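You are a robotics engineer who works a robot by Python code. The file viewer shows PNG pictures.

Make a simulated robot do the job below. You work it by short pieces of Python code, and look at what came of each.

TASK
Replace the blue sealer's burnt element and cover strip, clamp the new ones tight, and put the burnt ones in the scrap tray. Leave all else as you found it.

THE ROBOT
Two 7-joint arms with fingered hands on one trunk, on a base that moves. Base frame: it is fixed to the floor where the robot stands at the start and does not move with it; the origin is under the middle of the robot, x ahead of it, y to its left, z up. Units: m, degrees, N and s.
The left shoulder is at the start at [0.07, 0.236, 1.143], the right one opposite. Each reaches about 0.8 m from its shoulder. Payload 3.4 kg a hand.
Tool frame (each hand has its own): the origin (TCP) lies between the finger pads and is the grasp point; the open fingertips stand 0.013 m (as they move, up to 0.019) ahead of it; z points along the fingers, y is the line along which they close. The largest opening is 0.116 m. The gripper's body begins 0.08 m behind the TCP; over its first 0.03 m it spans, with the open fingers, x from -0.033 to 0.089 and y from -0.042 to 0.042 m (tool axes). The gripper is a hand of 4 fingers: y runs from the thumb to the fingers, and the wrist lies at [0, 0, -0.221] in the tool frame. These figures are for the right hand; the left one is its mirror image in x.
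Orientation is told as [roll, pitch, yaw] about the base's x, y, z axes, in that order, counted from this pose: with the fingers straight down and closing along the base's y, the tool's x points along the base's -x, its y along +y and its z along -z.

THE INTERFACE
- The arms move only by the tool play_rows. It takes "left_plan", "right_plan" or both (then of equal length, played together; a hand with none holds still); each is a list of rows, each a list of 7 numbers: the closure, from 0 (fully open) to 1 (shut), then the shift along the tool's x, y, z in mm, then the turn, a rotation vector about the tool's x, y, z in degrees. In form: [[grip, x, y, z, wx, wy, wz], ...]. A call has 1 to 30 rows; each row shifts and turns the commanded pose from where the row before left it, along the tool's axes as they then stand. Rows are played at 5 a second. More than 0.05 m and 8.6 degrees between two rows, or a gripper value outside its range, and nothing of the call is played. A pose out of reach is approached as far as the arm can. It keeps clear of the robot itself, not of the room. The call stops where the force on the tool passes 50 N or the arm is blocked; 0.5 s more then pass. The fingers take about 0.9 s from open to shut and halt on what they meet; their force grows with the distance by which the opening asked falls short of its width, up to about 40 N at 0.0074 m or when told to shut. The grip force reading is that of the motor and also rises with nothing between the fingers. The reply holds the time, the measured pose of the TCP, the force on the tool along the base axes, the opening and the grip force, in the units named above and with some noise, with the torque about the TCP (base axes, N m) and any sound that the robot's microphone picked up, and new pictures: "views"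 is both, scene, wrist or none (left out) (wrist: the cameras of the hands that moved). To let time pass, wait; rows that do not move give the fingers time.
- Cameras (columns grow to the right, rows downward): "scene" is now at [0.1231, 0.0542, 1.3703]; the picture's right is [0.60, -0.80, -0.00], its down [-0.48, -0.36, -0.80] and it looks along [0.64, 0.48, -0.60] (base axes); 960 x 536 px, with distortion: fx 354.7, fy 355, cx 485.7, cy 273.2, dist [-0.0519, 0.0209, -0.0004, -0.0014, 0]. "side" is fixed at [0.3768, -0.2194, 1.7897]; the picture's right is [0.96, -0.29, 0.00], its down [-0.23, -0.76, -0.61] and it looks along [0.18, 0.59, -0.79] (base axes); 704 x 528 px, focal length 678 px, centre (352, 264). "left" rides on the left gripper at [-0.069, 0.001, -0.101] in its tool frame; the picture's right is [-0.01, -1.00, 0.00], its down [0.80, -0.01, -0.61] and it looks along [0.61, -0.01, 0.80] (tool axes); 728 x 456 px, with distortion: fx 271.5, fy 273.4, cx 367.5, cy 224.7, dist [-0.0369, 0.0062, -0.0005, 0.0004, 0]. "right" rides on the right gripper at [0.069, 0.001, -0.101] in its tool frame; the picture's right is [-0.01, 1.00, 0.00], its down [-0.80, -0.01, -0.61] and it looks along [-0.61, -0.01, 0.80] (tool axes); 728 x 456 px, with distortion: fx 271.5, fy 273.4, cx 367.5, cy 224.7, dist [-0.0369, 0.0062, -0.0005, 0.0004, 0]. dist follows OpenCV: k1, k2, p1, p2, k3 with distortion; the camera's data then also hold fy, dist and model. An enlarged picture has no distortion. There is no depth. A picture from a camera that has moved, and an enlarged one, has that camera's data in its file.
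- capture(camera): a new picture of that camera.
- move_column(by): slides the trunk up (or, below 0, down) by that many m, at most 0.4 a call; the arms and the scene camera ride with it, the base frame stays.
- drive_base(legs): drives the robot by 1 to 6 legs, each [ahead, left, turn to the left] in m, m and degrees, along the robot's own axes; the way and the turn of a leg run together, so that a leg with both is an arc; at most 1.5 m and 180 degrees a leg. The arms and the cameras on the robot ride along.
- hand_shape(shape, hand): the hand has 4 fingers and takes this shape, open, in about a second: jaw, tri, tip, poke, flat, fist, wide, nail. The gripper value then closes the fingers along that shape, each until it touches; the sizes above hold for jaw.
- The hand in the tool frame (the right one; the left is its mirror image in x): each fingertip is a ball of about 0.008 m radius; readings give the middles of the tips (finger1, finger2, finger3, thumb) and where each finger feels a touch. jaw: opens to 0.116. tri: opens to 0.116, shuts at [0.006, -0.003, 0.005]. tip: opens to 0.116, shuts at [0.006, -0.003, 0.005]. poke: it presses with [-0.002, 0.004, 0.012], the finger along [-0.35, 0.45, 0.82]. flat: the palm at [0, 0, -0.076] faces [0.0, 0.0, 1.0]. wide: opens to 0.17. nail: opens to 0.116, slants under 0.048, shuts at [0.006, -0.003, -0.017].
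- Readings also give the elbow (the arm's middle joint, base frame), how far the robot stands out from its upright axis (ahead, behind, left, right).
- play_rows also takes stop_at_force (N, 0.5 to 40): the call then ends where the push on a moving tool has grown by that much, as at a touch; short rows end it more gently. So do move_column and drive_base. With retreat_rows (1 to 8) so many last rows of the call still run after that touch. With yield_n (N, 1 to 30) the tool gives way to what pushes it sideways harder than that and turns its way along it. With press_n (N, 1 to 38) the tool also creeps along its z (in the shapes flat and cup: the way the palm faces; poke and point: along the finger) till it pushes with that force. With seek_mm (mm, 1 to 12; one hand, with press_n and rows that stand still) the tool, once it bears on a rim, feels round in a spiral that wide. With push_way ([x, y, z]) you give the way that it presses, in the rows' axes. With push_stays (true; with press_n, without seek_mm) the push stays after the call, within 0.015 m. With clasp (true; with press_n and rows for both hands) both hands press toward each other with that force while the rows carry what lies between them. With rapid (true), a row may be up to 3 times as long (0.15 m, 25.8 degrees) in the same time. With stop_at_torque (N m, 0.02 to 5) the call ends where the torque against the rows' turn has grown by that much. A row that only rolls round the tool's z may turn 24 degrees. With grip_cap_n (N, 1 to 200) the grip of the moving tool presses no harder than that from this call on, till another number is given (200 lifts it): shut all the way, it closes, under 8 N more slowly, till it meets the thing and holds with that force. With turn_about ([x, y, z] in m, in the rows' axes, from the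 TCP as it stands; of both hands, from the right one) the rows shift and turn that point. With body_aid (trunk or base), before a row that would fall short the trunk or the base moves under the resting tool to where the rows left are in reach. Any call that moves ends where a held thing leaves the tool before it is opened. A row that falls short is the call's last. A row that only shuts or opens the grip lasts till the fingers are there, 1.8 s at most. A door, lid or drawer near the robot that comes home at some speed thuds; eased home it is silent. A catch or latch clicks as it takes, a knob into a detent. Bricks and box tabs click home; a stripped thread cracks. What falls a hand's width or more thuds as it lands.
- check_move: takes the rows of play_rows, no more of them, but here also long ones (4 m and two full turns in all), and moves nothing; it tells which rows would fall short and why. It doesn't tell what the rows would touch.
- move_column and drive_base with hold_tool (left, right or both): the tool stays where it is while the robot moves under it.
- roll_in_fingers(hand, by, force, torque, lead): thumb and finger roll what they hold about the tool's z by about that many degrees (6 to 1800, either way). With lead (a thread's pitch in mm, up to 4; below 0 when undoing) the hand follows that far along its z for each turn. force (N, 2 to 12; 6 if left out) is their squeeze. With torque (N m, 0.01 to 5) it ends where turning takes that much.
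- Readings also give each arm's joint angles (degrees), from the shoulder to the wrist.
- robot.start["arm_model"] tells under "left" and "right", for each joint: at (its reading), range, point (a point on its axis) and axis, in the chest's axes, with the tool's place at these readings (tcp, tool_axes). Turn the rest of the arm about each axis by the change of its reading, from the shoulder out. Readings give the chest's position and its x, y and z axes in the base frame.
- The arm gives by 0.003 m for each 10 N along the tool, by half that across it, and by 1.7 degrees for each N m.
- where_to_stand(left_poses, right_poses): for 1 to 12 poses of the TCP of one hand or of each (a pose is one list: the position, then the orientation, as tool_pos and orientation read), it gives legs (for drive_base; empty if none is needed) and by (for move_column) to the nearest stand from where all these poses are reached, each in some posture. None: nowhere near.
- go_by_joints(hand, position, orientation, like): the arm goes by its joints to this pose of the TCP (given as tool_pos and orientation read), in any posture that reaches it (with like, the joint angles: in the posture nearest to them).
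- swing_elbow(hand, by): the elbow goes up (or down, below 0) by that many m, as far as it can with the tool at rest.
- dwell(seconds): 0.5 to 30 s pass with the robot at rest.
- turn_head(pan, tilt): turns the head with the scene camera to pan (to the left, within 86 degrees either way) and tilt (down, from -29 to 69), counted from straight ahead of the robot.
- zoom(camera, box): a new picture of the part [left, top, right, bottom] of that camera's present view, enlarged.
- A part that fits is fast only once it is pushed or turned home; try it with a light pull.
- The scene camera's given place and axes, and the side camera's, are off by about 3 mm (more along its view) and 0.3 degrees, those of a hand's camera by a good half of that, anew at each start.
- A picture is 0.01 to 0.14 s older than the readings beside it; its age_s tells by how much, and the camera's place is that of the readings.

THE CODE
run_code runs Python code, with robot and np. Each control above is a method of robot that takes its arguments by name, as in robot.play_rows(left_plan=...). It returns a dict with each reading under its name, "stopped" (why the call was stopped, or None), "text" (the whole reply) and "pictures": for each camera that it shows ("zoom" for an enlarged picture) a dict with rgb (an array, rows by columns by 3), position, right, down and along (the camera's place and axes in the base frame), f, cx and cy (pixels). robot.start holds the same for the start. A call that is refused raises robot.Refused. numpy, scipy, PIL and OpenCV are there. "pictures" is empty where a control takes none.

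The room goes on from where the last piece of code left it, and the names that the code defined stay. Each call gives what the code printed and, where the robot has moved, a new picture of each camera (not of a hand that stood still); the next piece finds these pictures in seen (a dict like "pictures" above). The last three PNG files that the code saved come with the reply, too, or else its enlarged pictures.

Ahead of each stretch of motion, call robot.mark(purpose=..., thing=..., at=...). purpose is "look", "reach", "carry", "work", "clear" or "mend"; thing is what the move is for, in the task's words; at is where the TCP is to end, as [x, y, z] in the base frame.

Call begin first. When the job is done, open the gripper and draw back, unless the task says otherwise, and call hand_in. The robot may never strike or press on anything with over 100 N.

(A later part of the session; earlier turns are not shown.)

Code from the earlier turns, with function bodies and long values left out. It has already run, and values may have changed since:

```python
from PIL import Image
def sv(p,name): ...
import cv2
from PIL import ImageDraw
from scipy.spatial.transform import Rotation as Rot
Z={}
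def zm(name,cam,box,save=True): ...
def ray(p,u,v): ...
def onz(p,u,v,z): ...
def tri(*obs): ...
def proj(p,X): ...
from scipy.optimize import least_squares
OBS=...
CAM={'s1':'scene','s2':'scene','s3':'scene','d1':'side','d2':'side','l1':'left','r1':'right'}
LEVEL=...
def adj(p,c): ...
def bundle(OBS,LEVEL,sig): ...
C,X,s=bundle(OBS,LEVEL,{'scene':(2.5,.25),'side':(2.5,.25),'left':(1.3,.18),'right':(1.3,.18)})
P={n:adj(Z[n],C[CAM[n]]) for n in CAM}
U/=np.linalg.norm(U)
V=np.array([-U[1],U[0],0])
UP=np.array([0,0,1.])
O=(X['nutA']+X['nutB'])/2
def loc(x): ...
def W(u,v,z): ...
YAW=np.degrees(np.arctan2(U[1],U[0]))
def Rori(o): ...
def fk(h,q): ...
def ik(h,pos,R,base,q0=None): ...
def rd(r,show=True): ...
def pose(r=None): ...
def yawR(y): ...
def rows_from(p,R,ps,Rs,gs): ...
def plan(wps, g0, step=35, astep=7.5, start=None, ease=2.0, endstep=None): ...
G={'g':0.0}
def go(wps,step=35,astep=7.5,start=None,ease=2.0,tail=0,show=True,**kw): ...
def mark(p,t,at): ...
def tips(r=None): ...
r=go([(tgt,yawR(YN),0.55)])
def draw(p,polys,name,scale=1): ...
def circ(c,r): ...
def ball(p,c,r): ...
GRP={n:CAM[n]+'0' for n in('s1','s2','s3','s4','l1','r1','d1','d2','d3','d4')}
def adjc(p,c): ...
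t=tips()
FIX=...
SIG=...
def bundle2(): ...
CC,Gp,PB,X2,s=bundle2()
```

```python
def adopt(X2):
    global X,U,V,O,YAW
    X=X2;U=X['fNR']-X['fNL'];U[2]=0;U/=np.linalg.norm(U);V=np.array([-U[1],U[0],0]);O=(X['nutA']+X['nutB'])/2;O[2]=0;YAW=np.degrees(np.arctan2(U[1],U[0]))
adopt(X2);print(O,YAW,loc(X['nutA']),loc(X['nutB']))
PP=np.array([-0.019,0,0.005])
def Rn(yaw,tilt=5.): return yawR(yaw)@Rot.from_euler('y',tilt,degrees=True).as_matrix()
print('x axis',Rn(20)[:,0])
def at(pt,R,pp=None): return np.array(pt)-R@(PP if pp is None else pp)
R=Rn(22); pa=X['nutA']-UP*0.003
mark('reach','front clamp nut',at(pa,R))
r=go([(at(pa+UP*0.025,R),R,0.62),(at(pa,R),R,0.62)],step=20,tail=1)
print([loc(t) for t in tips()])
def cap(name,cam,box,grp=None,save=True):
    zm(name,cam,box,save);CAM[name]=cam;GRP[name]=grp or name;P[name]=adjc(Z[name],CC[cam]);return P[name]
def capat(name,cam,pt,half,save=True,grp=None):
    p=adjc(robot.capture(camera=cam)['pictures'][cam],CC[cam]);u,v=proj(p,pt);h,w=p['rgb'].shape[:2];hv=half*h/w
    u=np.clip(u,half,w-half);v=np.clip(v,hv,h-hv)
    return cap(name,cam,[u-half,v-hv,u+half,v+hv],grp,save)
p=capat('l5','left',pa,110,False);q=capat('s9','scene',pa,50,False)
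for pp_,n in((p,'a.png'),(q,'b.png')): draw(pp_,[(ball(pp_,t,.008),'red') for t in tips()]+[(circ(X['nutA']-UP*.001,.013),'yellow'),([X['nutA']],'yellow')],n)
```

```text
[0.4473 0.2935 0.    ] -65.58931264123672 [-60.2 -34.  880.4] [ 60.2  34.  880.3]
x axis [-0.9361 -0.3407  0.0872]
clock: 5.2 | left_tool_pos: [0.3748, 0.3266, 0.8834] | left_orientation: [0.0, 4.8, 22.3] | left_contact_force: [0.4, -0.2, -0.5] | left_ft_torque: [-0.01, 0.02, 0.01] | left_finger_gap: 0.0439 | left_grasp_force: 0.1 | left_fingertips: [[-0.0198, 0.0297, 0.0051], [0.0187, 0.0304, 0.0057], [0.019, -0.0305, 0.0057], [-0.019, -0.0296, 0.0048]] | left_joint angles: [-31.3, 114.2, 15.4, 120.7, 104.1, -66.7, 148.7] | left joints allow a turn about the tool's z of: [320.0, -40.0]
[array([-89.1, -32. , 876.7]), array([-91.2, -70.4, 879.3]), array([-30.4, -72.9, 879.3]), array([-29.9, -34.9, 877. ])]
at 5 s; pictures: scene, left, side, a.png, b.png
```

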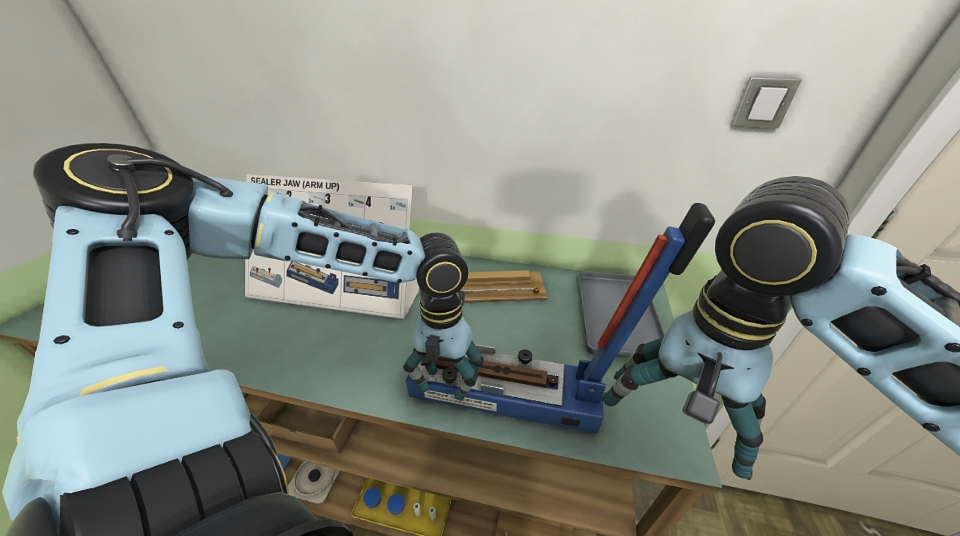

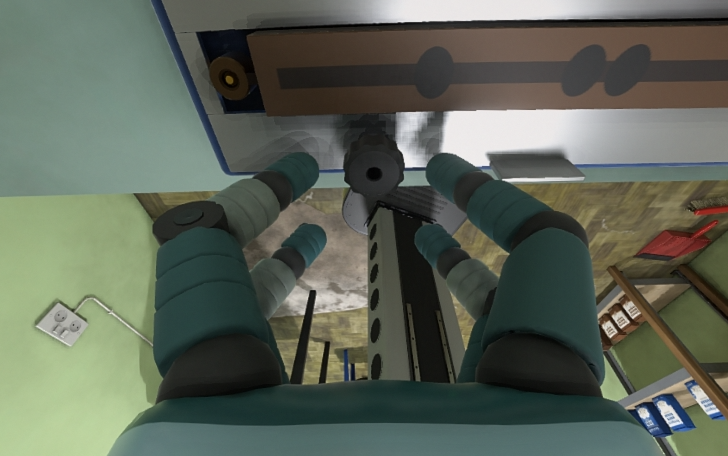

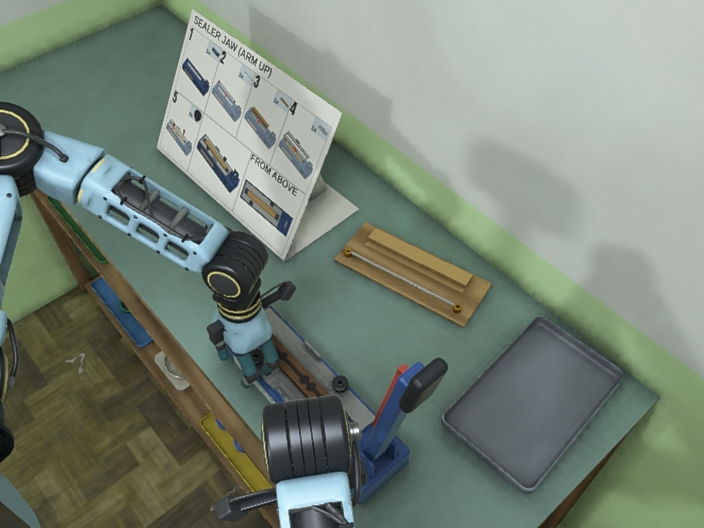

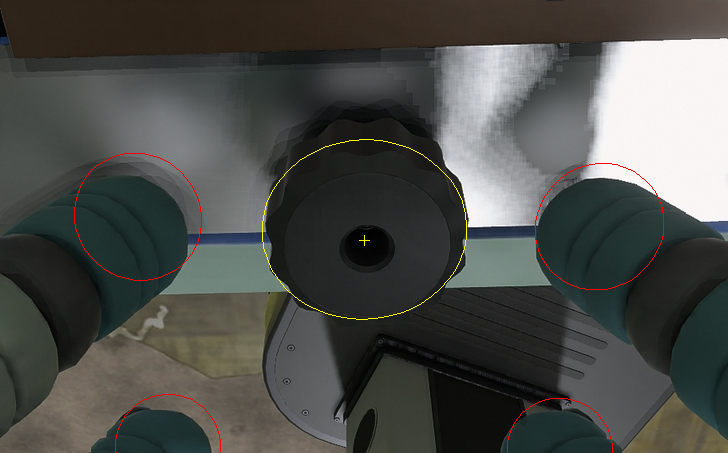

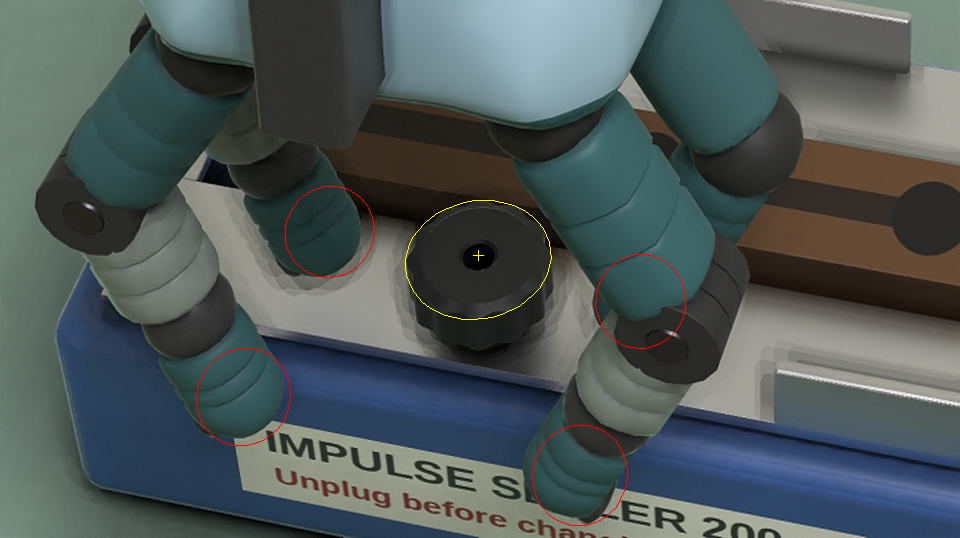

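```python
mark('work','front clamp nut',pose()[0])
r=rd(robot.play_rows(left_plan=[[0.86,0,0,0,0,0,0]],views='none',grip_cap_n=14));G['g']=0.86
p=capat('l6','left',pa,110)
r=rd(robot.roll_in_fingers(hand='left',by=-8,force=12))
p=capat('l7','left',pa,110)
```

```text
clock: 6.3 | left_tool_pos: [0.3761, 0.3276, 0.8837] | left_orientation: [-0.1, 4.9, 22.2] | left_contact_force: [-0.5, -1.9, -0.7] | left_mean force: [0.06, -0.94, 0.0] | left_ft_torque: [0.0, 0.02, -0.09] | left_finger_gap: 0.0207 | left_grasp_force: 14.2 | left_fingertips: [[-0.0186, 0.0182, 0.0037], [0.0186, 0.0068, -0.0004], [0.0183, -0.0049, 0.0002], [-0.019, -0.0179, 0.0037]] | left_touch: [[-0.0178, 0.0129, 0.0038], -, -, [-0.0199, -0.0128, 0.0041]] | left_joint angles: [-31.5, 114.2, 15.4, 120.6, 104.1, -66.6, 148.7] | left joints allow a turn about the tool's z of: [320.0, -40.0]
clock: 11.6 | left_tool_pos: [0.3751, 0.3282, 0.8853] | left_orientation: [0.4, 5.0, 30.3] | left_contact_force: [0.3, -0.1, 0.4] | left_mean force: [0.46, -1.31, -0.45] | left_ft_torque: [0.0, 0.01, 0.02] | left_finger_gap: 0.0278 | left_grasp_force: 0.0 | left_fingertips: [[-0.0186, 0.0212, 0.0057], [0.019, 0.011, 0.0003], [0.0189, -0.0099, 0.0003], [-0.0182, -0.0231, 0.0032]] | left_joint angles: [-31.2, 114.8, 15.1, 120.4, 105.0, -66.3, 156.1] | fingers rolled: -8.0 | strokes: 1
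at 12 s; pictures: scene, left, side, l6.png, l7.png
```

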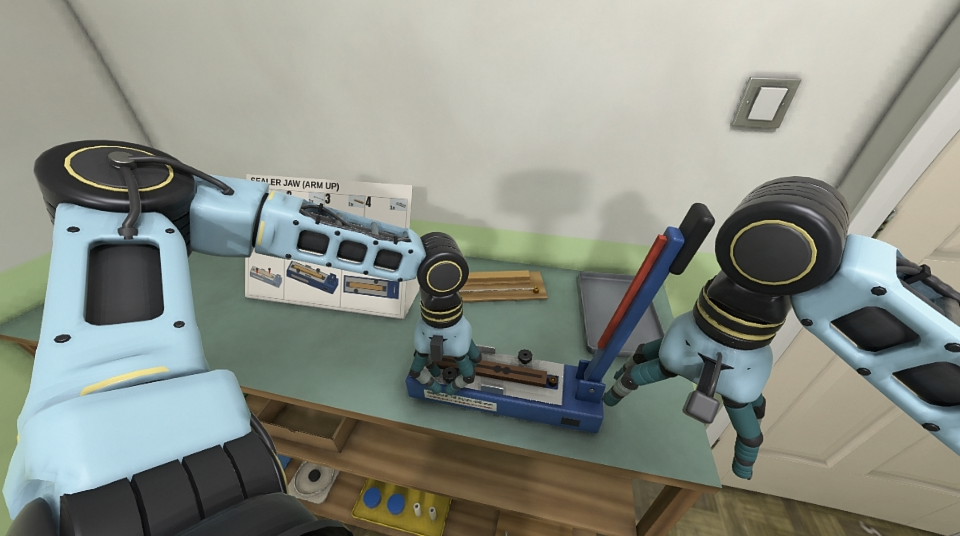

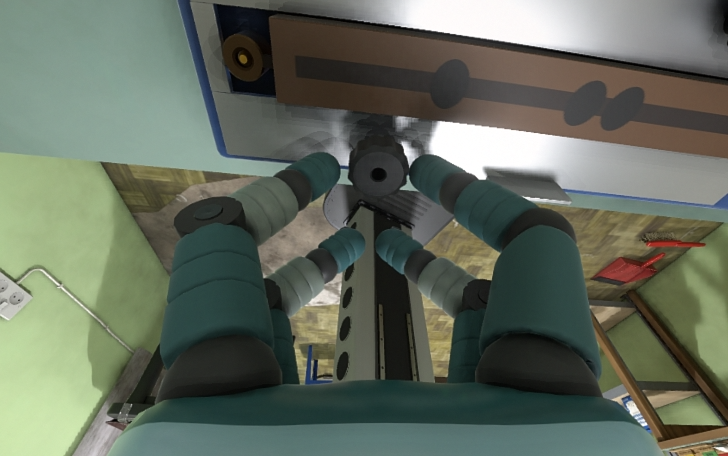

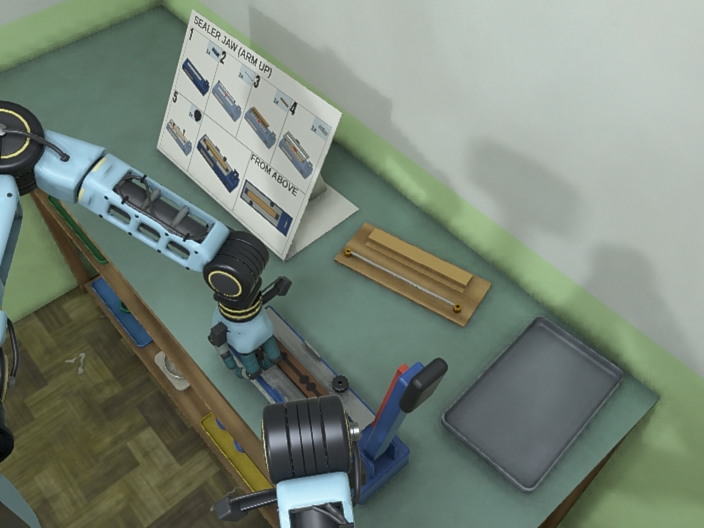

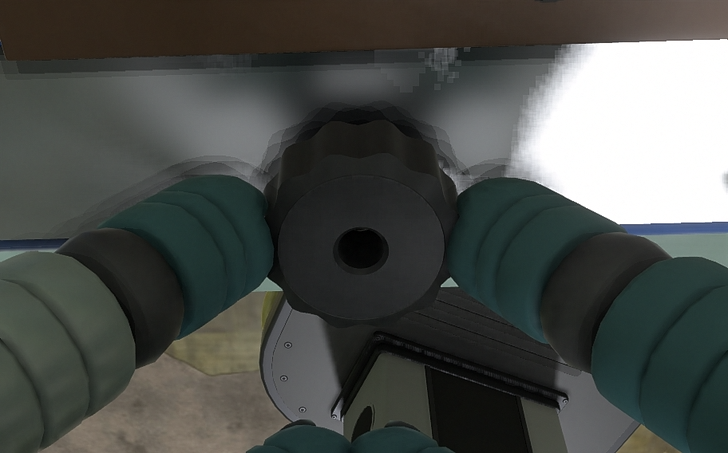

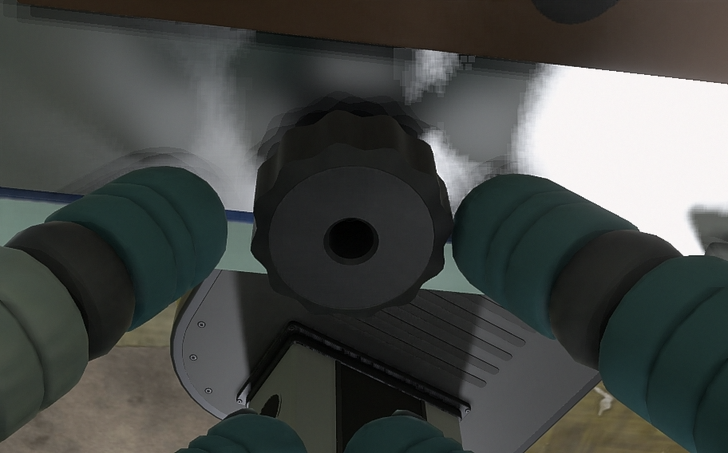

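```python
for i in range(3):
    c=robot.capture(camera='left');print(list(c.keys()),c['pictures']['left']['position'],c.get('left_tool_pos'))
print(Z['l5']['position'],Z['l6']['position'],Z['l7']['position'])
for n,(u,v) in(('l3',(352,287)),('l5',(367,247.5)),('l6',(361,247.5)),('l7',(351,241)),('l1',(465.5,188.5))):
    print(n,loc(onz(adjc(Z[n],CC['left']),u,v,X['nutA'][2])))
q=capat('s10','scene',pa,30)
print(loc(pose()[0]+pose()[1]@PP))
```

```text
['stopped', 'text', 'taken', 'pictures'] [0.4418 0.3662 0.9779] None
['stopped', 'text', 'taken', 'pictures'] [0.4418 0.3662 0.9779] None
['stopped', 'text', 'taken', 'pictures'] [0.4418 0.3662 0.9779] None
[0.4457 0.3563 0.9796] [0.4458 0.3564 0.9792] [0.4418 0.3662 0.9779]
l3 [-60.5 -34.  880.4]
l5 [-59.8 -35.  880.4]
l6 [-60.6 -35.1 880.4]
l7 [-61.8 -33.9 880.4]
l1 [-59.4 -34.2 880.4]
[-63.4 -33.  878.7]
at 12 s; pictures: s10.png
```

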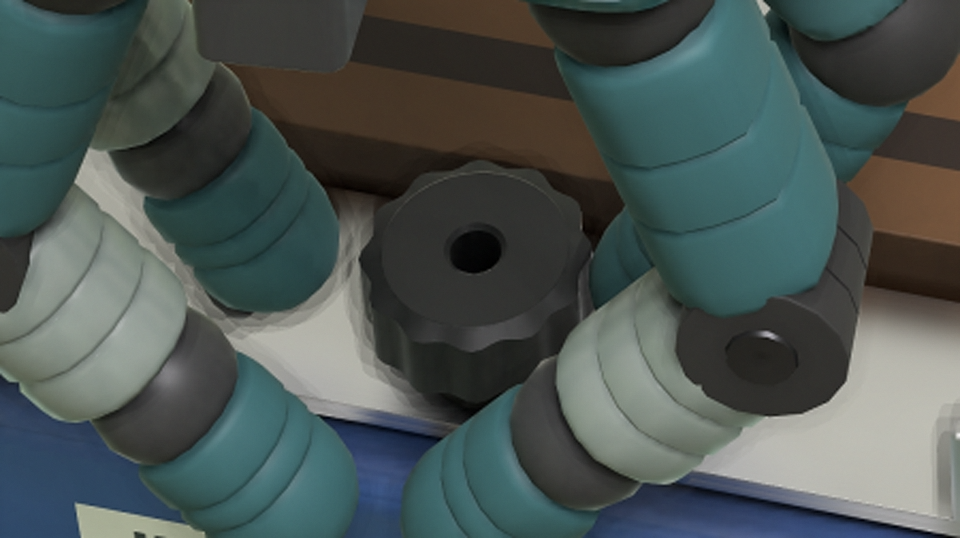

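```python
def ppose(pp=None):
    p,R=pose();return p+R@(PP if pp is None else pp),R
def prof(total,vmax,ease=1.5):
    n=1
    while True:
        i=np.arange(n)+0.5;v=np.minimum(1,np.minimum(i/ease,(n-i)/ease))
        if v.sum()*vmax>=abs(total):break
        n+=1
    return v/v.sum()*total
def play(rows,show=True,**kw):
    rows=[[float(a) for a in x] for x in rows];kw.setdefault('views','none')
    r=robot.play_rows(left_plan=rows,**kw);G['g']=rows[-1][0]
    if r['stopped']:print('STOPPED',r['stopped'])
    return rd(r,show)
TA=[float(a) for a in PP]
p,R=ppose();R2=yawR(26)
rows=rows_from(p,R,[(p+pa+UP*0.005)/2,pa+UP*0.005],[Rn(29,2.5),R2],[0.70,0.70])
a=prof(290,22)
rows+=[[0.70,0,0,(2.5 if i>=len(a)-2 else 0),0,0,x] for i,x in enumerate(a)]+[[0.70,0,0,0,0,0,0]]
mark('work','front clamp nut',at(pa,yawR(-264)))
try:
    r=play(rows,turn_about=TA)
except robot.Refused as e: print('refused',e)
print(loc(ppose()[0]))
p=capat('l8','left',pa,110)
```

```text
refused row 4 steps farther than a row can; nothing moved
[-63.4 -33.  878.7]
at 12 s; pictures: scene, side, l8.png
```

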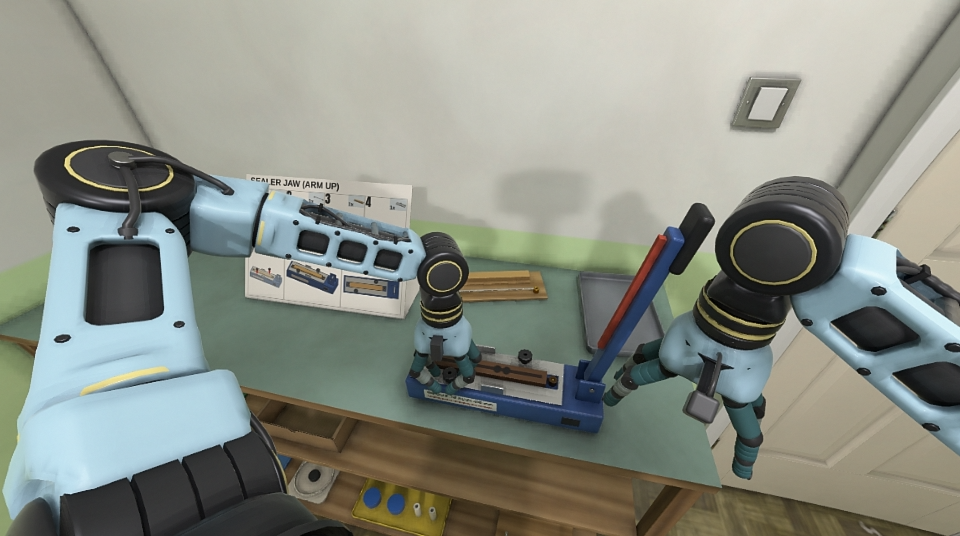

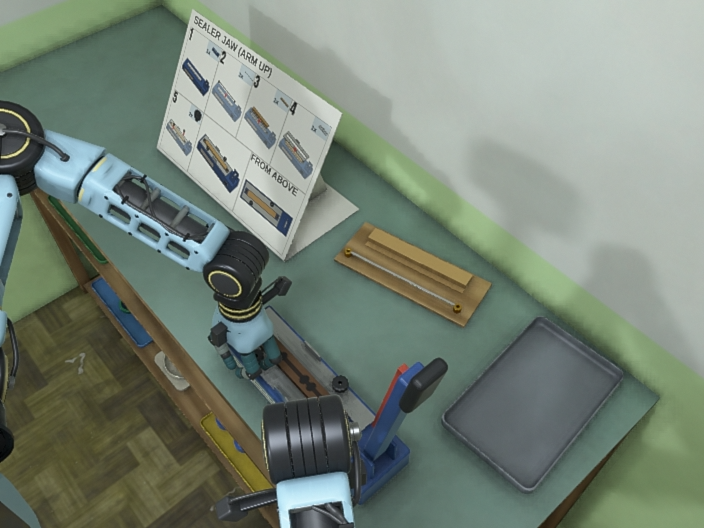

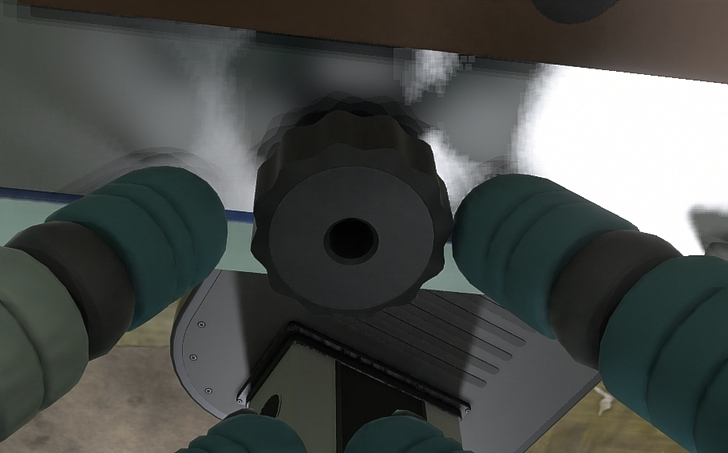

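```python
p,R=ppose();R2=yawR(26)
rows=rows_from(p,R,[(p+pa+UP*0.005)/2,pa+UP*0.005],[Rn(29,2.5),R2],[0.70,0.70])
a=prof(290,19,2)
rows+=[[0.70,0,0,(2.5 if i>=len(a)-2 else 0),0,0,x] for i,x in enumerate(a)]+[[0.70,0,0,0,0,0,0]]
r=play(rows,turn_about=TA,rapid=True)
print(loc(ppose()[0]))
p=capat('l8','left',pa,110)
```

```text
clock: 16.3 | left_tool_pos: [0.3938, 0.3146, 0.8834] | left_orientation: [-0.3, -0.3, 95.9] | left_contact_force: [-0.3, 0.7, 4.0] | left_ft_torque: [0.12, -0.1, 0.0] | left_finger_gap: 0.0349 | left_grasp_force: 0.0 | left_fingertips: [[-0.0192, 0.025, 0.0048], [0.0186, 0.0249, 0.0043], [0.0193, -0.0255, 0.005], [-0.0187, -0.0246, 0.0045]] | left_touch: [-, -, -, [-0.0174, -0.0266, 0.0142]] | left_joint angles: [-40.8, 111.8, 27.3, 122.0, 95.7, -68.4, -130.8] | left joints allow a turn about the tool's z of: [40.0, -320.0]
[-59.4 -34.  878.5]
at 16 s; pictures: scene, left, side, l8.png
```

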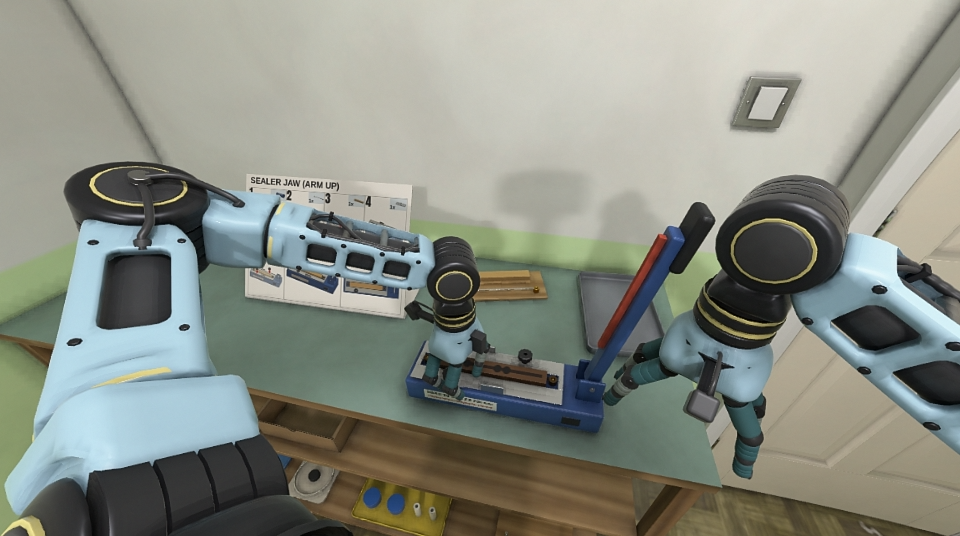

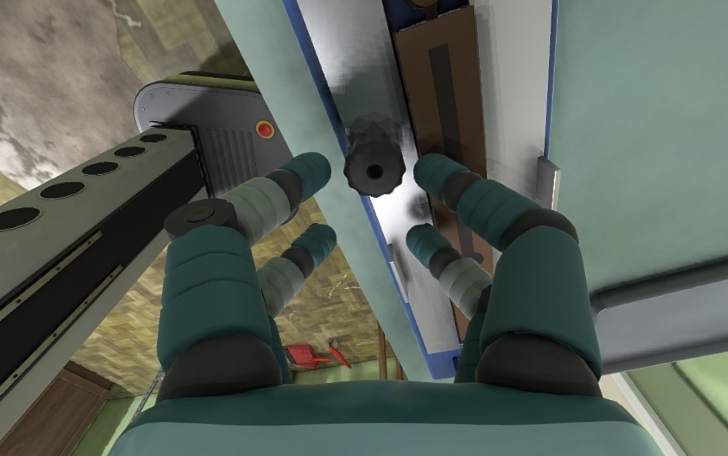

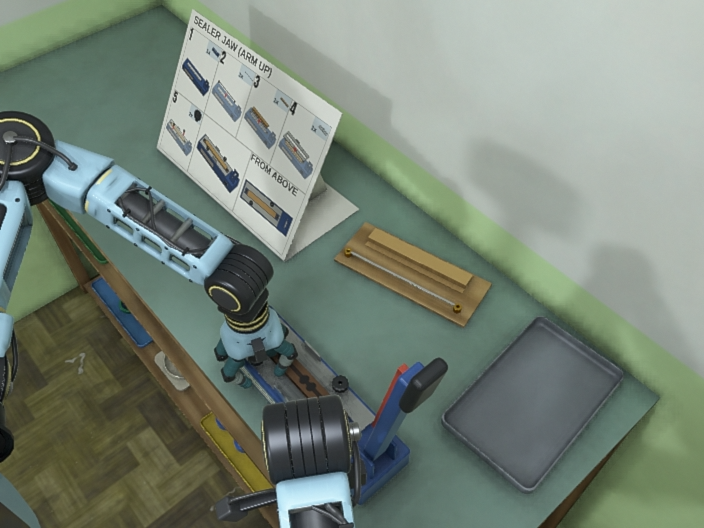

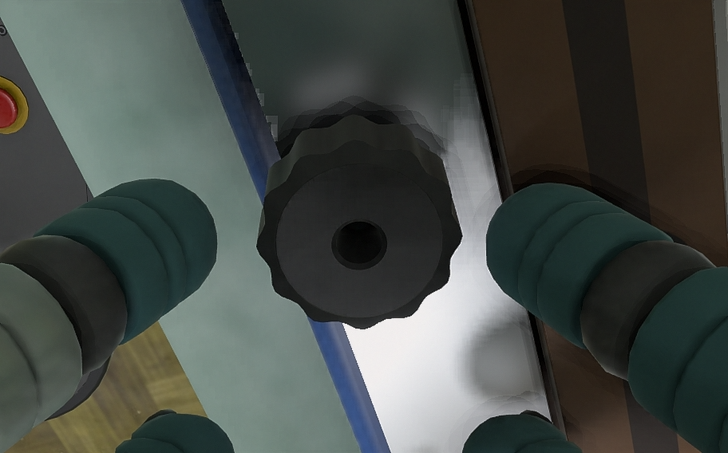

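```python
r=play([[0.70,0,-0.7,0,0,0,0],[0.86,0,0,0,0,0,0]],grip_cap_n=20)
p=capat('l9','left',pa,110)
r=play([[0.86,0,0,0,0,0,-4],[0.86,0,0,0,0,0,-6],[0.86,0,0,0,0,0,-6],[0.86,0,0,0,0,0,-4]],turn_about=TA)
p=capat('l10','left',pa,110)
```

```text
clock: 18.4 | left_tool_pos: [0.3946, 0.3147, 0.881] | left_orientation: [-0.1, -0.1, 96.0] | left_contact_force: [-1.1, -0.6, 0.6] | left_ft_torque: [0.03, 0.03, -0.04] | left_finger_gap: 0.019 | left_grasp_force: 16.9 | left_fingertips: [[-0.019, 0.0171, 0.0043], [0.0184, 0.0071, 0.0009], [0.0185, -0.0033, 0.0007], [-0.0193, -0.0169, 0.0029]] | left_touch: [[-0.0183, 0.012, 0.004], -, -, [-0.0193, -0.012, 0.0034]] | left_joint angles: [-41.3, 112.3, 27.5, 121.5, 96.1, -68.1, -130.9] | left joints allow a turn about the tool's z of: [40.0, -320.0]
clock: 19.7 | left_tool_pos: [0.4007, 0.3155, 0.8813] | left_orientation: [0.1, -0.4, 115.3] | left_contact_force: [0.5, 1.0, 2.8] | left_ft_torque: [0.02, 0.02, -0.18] | left_finger_gap: 0.0187 | left_grasp_force: 12.1 | left_fingertips: [[-0.019, 0.0171, 0.0043], [0.0184, 0.0071, 0.0009], [0.0197, -0.0037, 0.0003], [-0.0185, -0.0177, 0.0044]] | left_touch: [[-0.0175, 0.0122, 0.0037], -, -, [-0.0188, -0.013, 0.0045]] | left_joint angles: [-41.7, 114.1, 27.3, 119.8, 97.7, -67.2, -112.6] | left joints allow a turn about the tool's z of: [60.0, -300.0]
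at 20 s; pictures: scene, left, side, l9.png, l10.png
```

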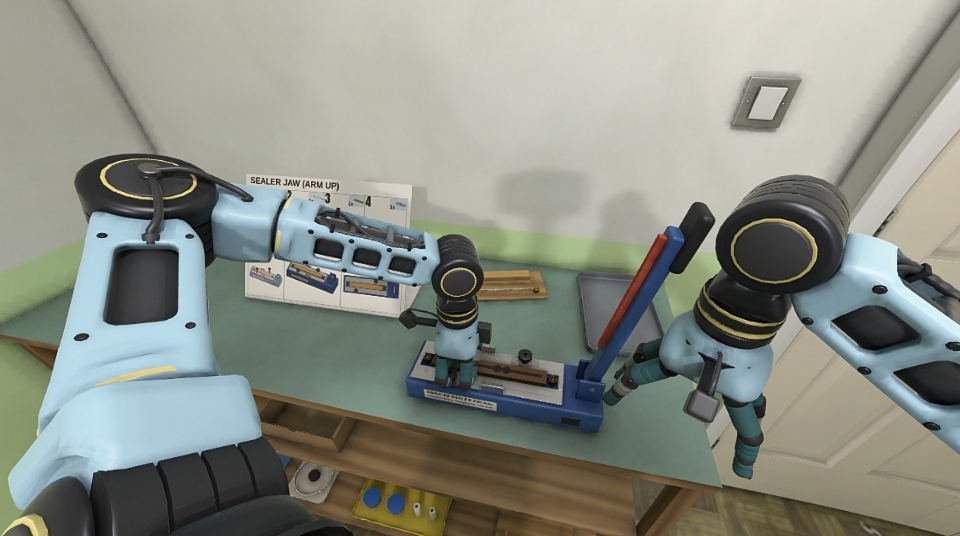

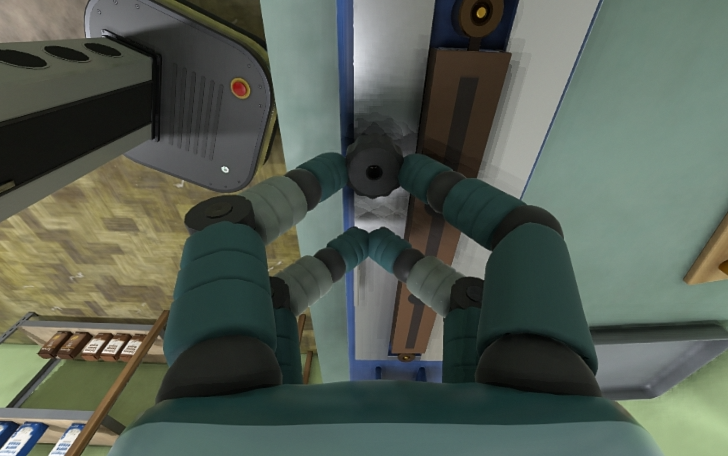

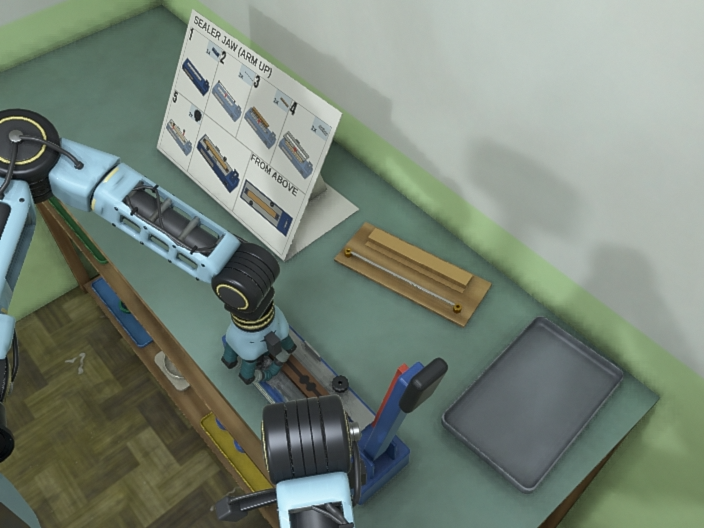

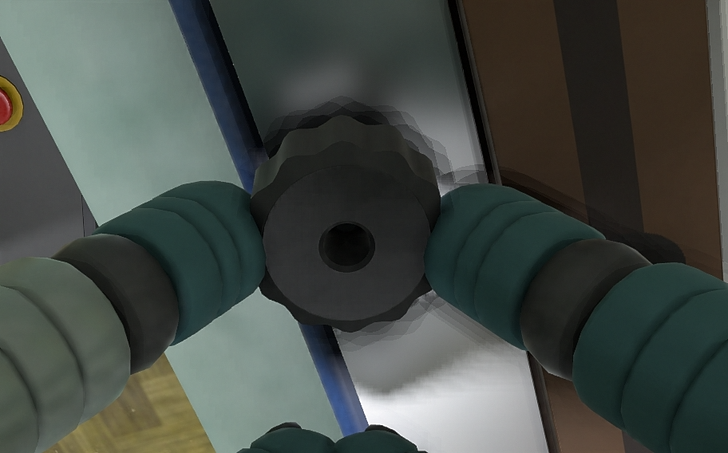

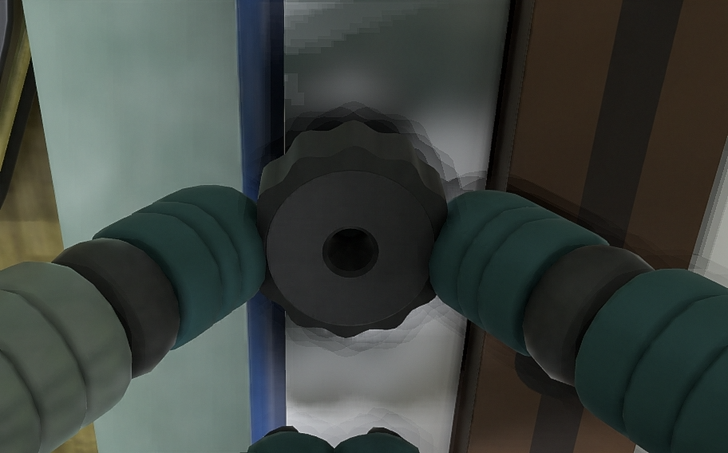

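```python
def ortho(p,c,half=0.018,n=240,gamma=0.55):
    g=np.linspace(-half,half,n);A,B=np.meshgrid(g,-g);Pt=np.array(c)+A[...,None]*U+B[...,None]*V
    q=Pt-p['position'];d=q@p['along'];x=q@p['right']/d;y=q@p['down']/d
    if 'dist' in p:
        k1,k2,p1,p2,k3=p['dist'];r2=x*x+y*y;cc=1+k1*r2+k2*r2*r2;x,y=x*cc+2*p1*x*y+p2*(r2+2*x*x),y*cc+p1*(r2+2*y*y)+2*p2*x*y
    im=cv2.remap(p['rgb'],(p['cx']+p['f']*x).astype('f4'),(p['cy']+p.get('fy',p['f'])*y).astype('f4'),cv2.INTER_LINEAR)
    return (255*(im/255.)**gamma).astype('u1')
def sheet(ims,name,cols=3):
    while len(ims)%cols: ims.append(np.zeros_like(ims[0]))
    Image.fromarray(np.vstack([np.hstack(ims[i:i+cols]) for i in range(0,len(ims),cols)])).save(name)
ims=[]
for n,(u,v) in(('l3',(352,287)),('l6',(361,247.5)),('l7',(351,241)),('l8',(359.5,244)),('l9',(347,246)),('l10',(350.5,252))):
    p=adjc(Z[n],CC['left']);c=onz(p,u,v,X['nutA'][2]);print(n,loc(c));im=ortho(p,c-UP*0.001,n=320)
    for k in range(12): cv2.line(im,(160+int(120*np.cos(k*np.pi/6)),160+int(120*np.sin(k*np.pi/6))),(160+int(140*np.cos(k*np.pi/6)),160+int(140*np.sin(k*np.pi/6))),(255,0,0),1)
    ims.append(im)
sheet(ims,'a.png')
```

```text
l3 [-60.5 -34.  880.4]
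l6 [-60.6 -35.1 880.4]
l7 [-61.8 -33.9 880.4]
l8 [-59.6 -34.6 880.4]
l9 [-59.8 -36.1 880.4]
l10 [-58.4 -35.5 880.4]
at 20 s; pictures: a.png
```

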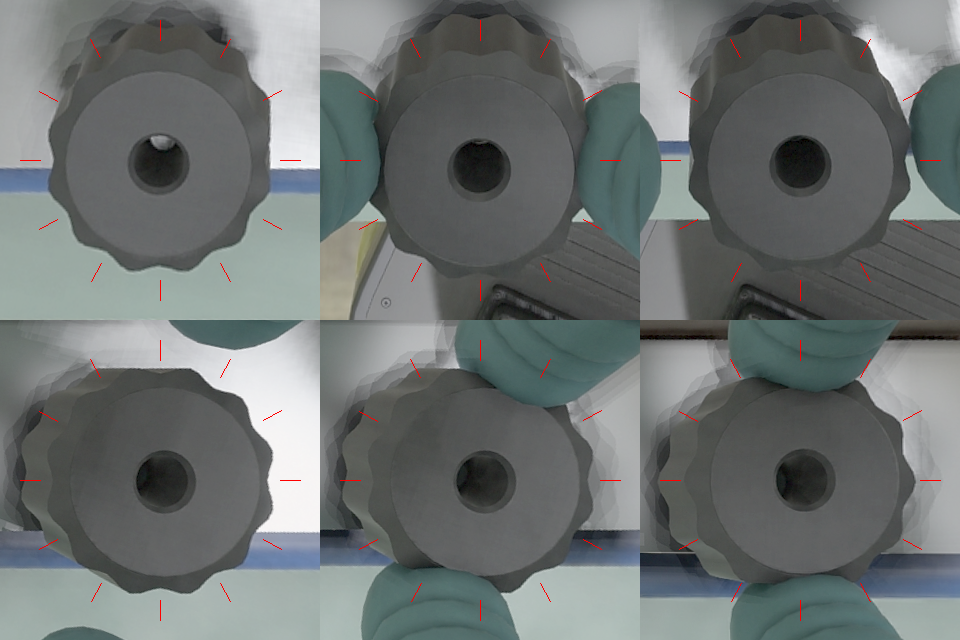

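```python
a=prof(275,14,2)
r=play([[0.86,0,0,-1.5*x/275,0,0,-x] for x in a],turn_about=TA,rapid=True)
p=capat('l11','left',pa,110);q=capat('s11','scene',pa,30)
print(loc(ppose()[0]))
```

```text
clock: 24.8 | left_tool_pos: [0.3757, 0.3247, 0.8822] | left_orientation: [0.3, -0.1, 31.1] | left_contact_force: [-1.6, 0.3, -0.3] | left_ft_torque: [0.0, 0.02, 0.03] | left_finger_gap: 0.0172 | left_grasp_force: 8.8 | left_fingertips: [[-0.0186, 0.0178, 0.0051], [0.019, 0.0065, 0.0021], [0.0184, -0.0049, 0.0003], [-0.0185, -0.0177, 0.0044]] | left_touch: [[-0.0179, 0.012, 0.0051], -, -, [-0.019, -0.0121, 0.0043]] | left_joint angles: [-26.9, 114.9, 11.8, 125.2, 99.2, -64.0, 162.6] | left joints allow a turn about the tool's z of: [330.0, -10.0]
[-60.3 -33.5 877.2]
at 25 s; pictures: scene, left, side, l11.png, s11.png
```

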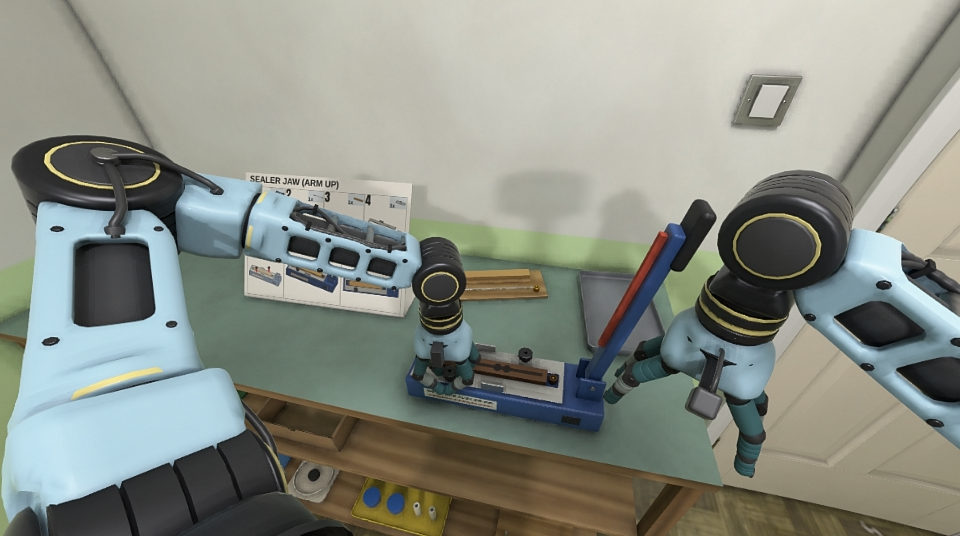

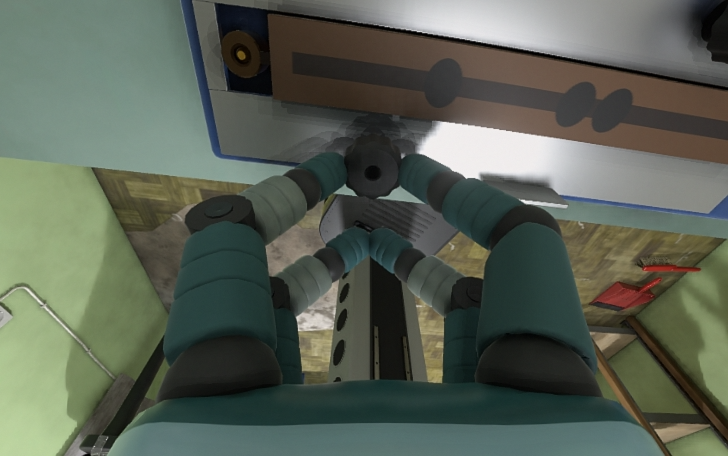

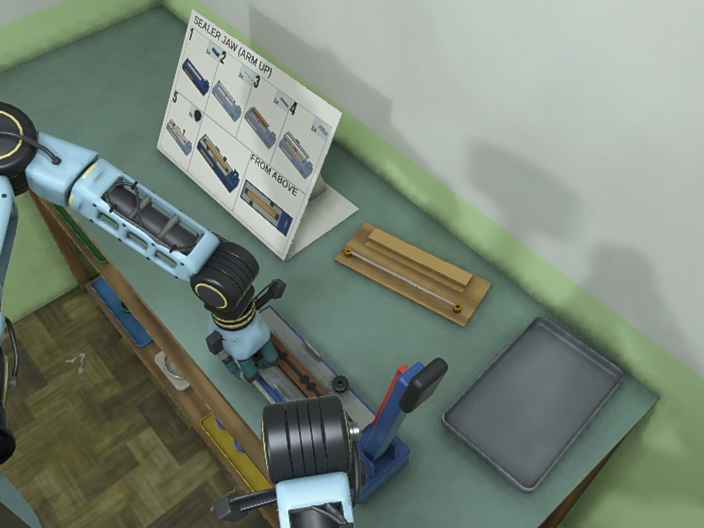

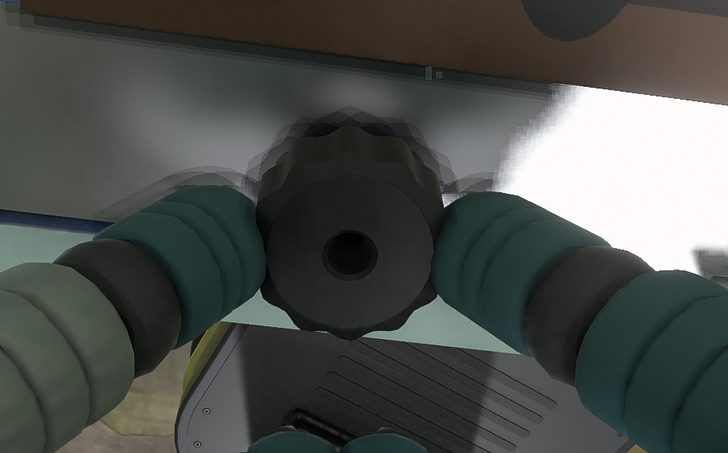

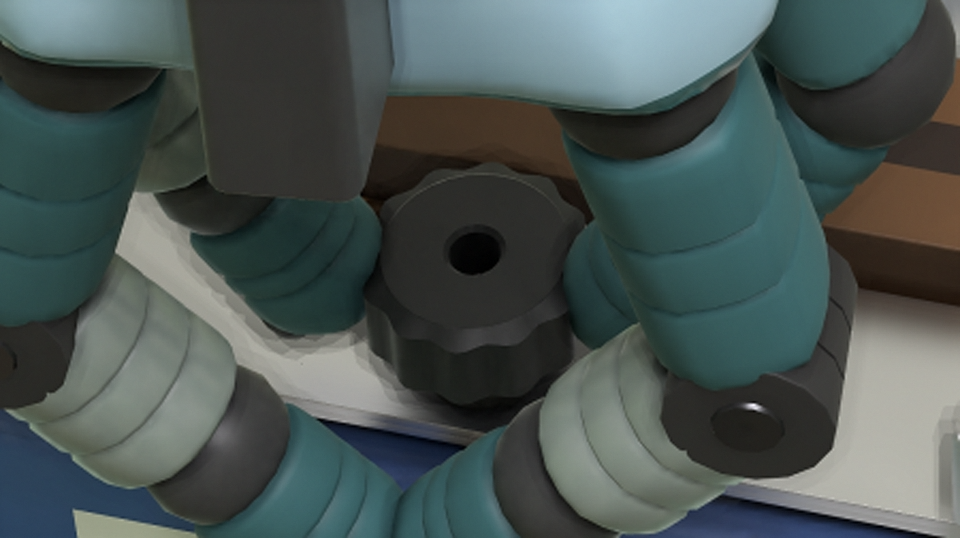

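```python
r=play([[0.86,0,0,-1.2,0,0,0],[0.86,0,0,-1.2,0,0,0],[0.86,0,0,0,0,0,0],[0.86,0,0,0,0,0,0]])
p=capat('l12','left',pa,110);q=capat('s12','scene',pa,30)
```

```text
clock: 26.3 | left_tool_pos: [0.3759, 0.3239, 0.8841] | left_orientation: [0.3, 0.2, 31.1] | left_contact_force: [-1.6, 1.9, -4.4] | left_mean force: [-2.42, 1.4, -4.63] | left_ft_torque: [-0.07, 0.13, 0.01] | left_finger_gap: 0.0179 | left_grasp_force: 8.9 | left_fingertips: [[-0.0186, 0.0178, 0.0051], [0.0196, 0.0078, 0.0018], [0.0184, -0.0049, 0.0003], [-0.0176, -0.017, 0.0046]] | left_touch: [[-0.0179, 0.0123, 0.0049], -, -, [-0.0188, -0.0113, 0.004]] | left_joint angles: [-26.9, 115.0, 12.1, 125.1, 99.6, -64.2, 162.5] | left joints allow a turn about the tool's z of: [330.0, -10.0]
at 26 s; pictures: scene, side, l12.png, s12.png
```

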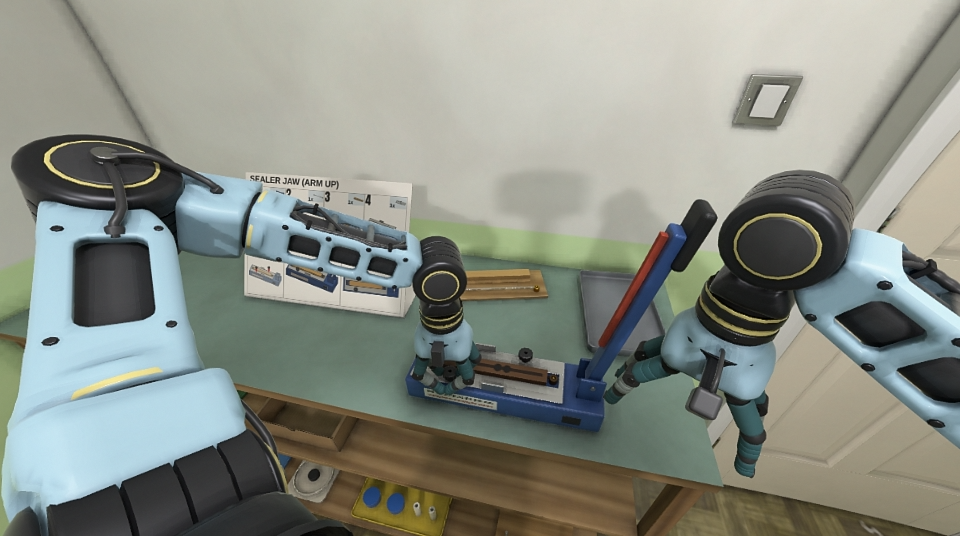

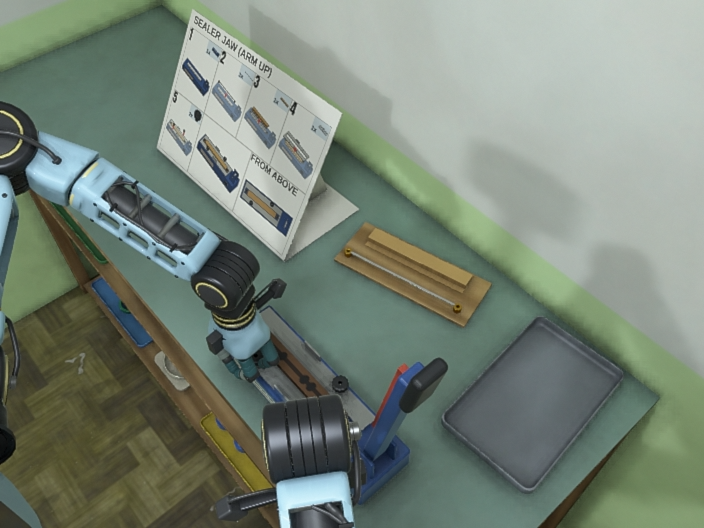

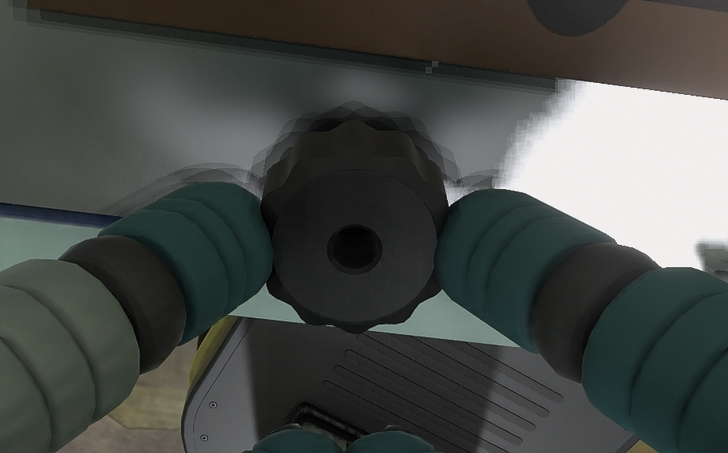

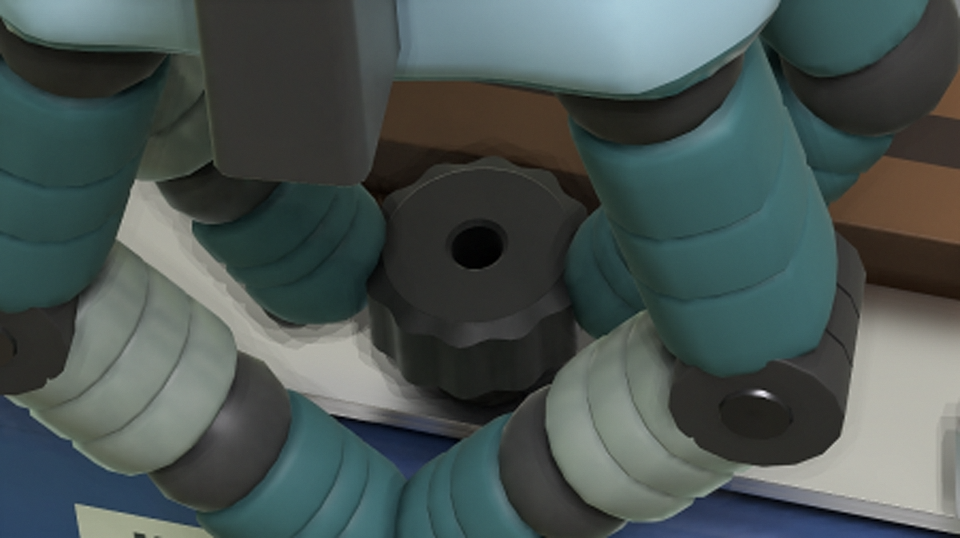

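```python
GO,GC=0.70,0.86
def back(total,dz=0.,dxy=(0,0),close=True,vmax=20,cap=20,show=False):
    # open, wind the wrist by total (tool z), move the pinch point by dz (up) and dxy (final tool axes), pinch again
    a=prof(total,vmax,1.5)
    rows=[[GO,0,0,0,0,0,0]]+[[GO,0,0,0,0,0,x] for x in a]
    rows[-1][1:4]=[dxy[0],dxy[1],-dz]
    if close: rows+=[[GC,0,0,0,0,0,0]]
    return play(rows,show=show,turn_about=TA,rapid=True,grip_cap_n=cap)
def undo(total,rise,pull,vmax=16):
    a=prof(total,vmax,1.5);rows=[[GC,0,0,-rise*x/total,0,0,-x] for x in a]
    for k in(-1,-2,-3): rows[k][3]-=pull/3
    return play(rows+[[GC,0,0,0,0,0,0]]*2,turn_about=TA,rapid=True)
r=back(310,dz=-2.4,show=True)
p=capat('l13','left',pa,110)
r=undo(305,1.7,2.0)
p=capat('l14','left',pa,110);q=capat('s14','scene',pa,30)
```

```text
clock: 32.8 | left_tool_pos: [0.3896, 0.3143, 0.8819] | left_orientation: [0.1, -0.2, 80.9] | left_contact_force: [-0.2, -0.6, -0.1] | left_ft_torque: [-0.02, -0.03, -0.03] | left_finger_gap: 0.017 | left_grasp_force: 10.3 | left_fingertips: [[-0.0186, 0.0178, 0.0051], [0.0194, 0.0046, -0.0006], [0.0189, -0.0056, 0.0004], [-0.0176, -0.017, 0.0046]] | left_touch: [[-0.0179, 0.0118, 0.0053], -, -, [-0.0191, -0.0125, 0.0038]] | left_joint angles: [-39.0, 111.1, 26.4, 122.7, 96.3, -69.3, -145.9] | left joints allow a turn about the tool's z of: [20.0, -320.0]
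clock: 38.1 | left_tool_pos: [0.3745, 0.3254, 0.8857] | left_orientation: [0.2, 0.0, 25.9] | left_contact_force: [1.3, 1.3, -5.2] | left_mean force: [-0.02, 0.36, -4.2] | left_ft_torque: [-0.06, 0.05, -0.01] | left_finger_gap: 0.0185 | left_grasp_force: 7.5 | left_fingertips: [[-0.0196, 0.0189, 0.005], [0.0191, 0.0145, 0.0031], [0.0179, -0.0151, 0.0027], [-0.0175, -0.0184, 0.0043]] | left_touch: [[-0.0178, 0.0128, 0.0054], -, -, [-0.019, -0.0114, 0.0054]] | left_joint angles: [-24.9, 113.9, 11.1, 125.6, 99.3, -65.1, 157.1] | left joints allow a turn about the tool's z of: [330.0, -30.0]
at 38 s; pictures: scene, left, side, l13.png, l14.png, s14.png
```

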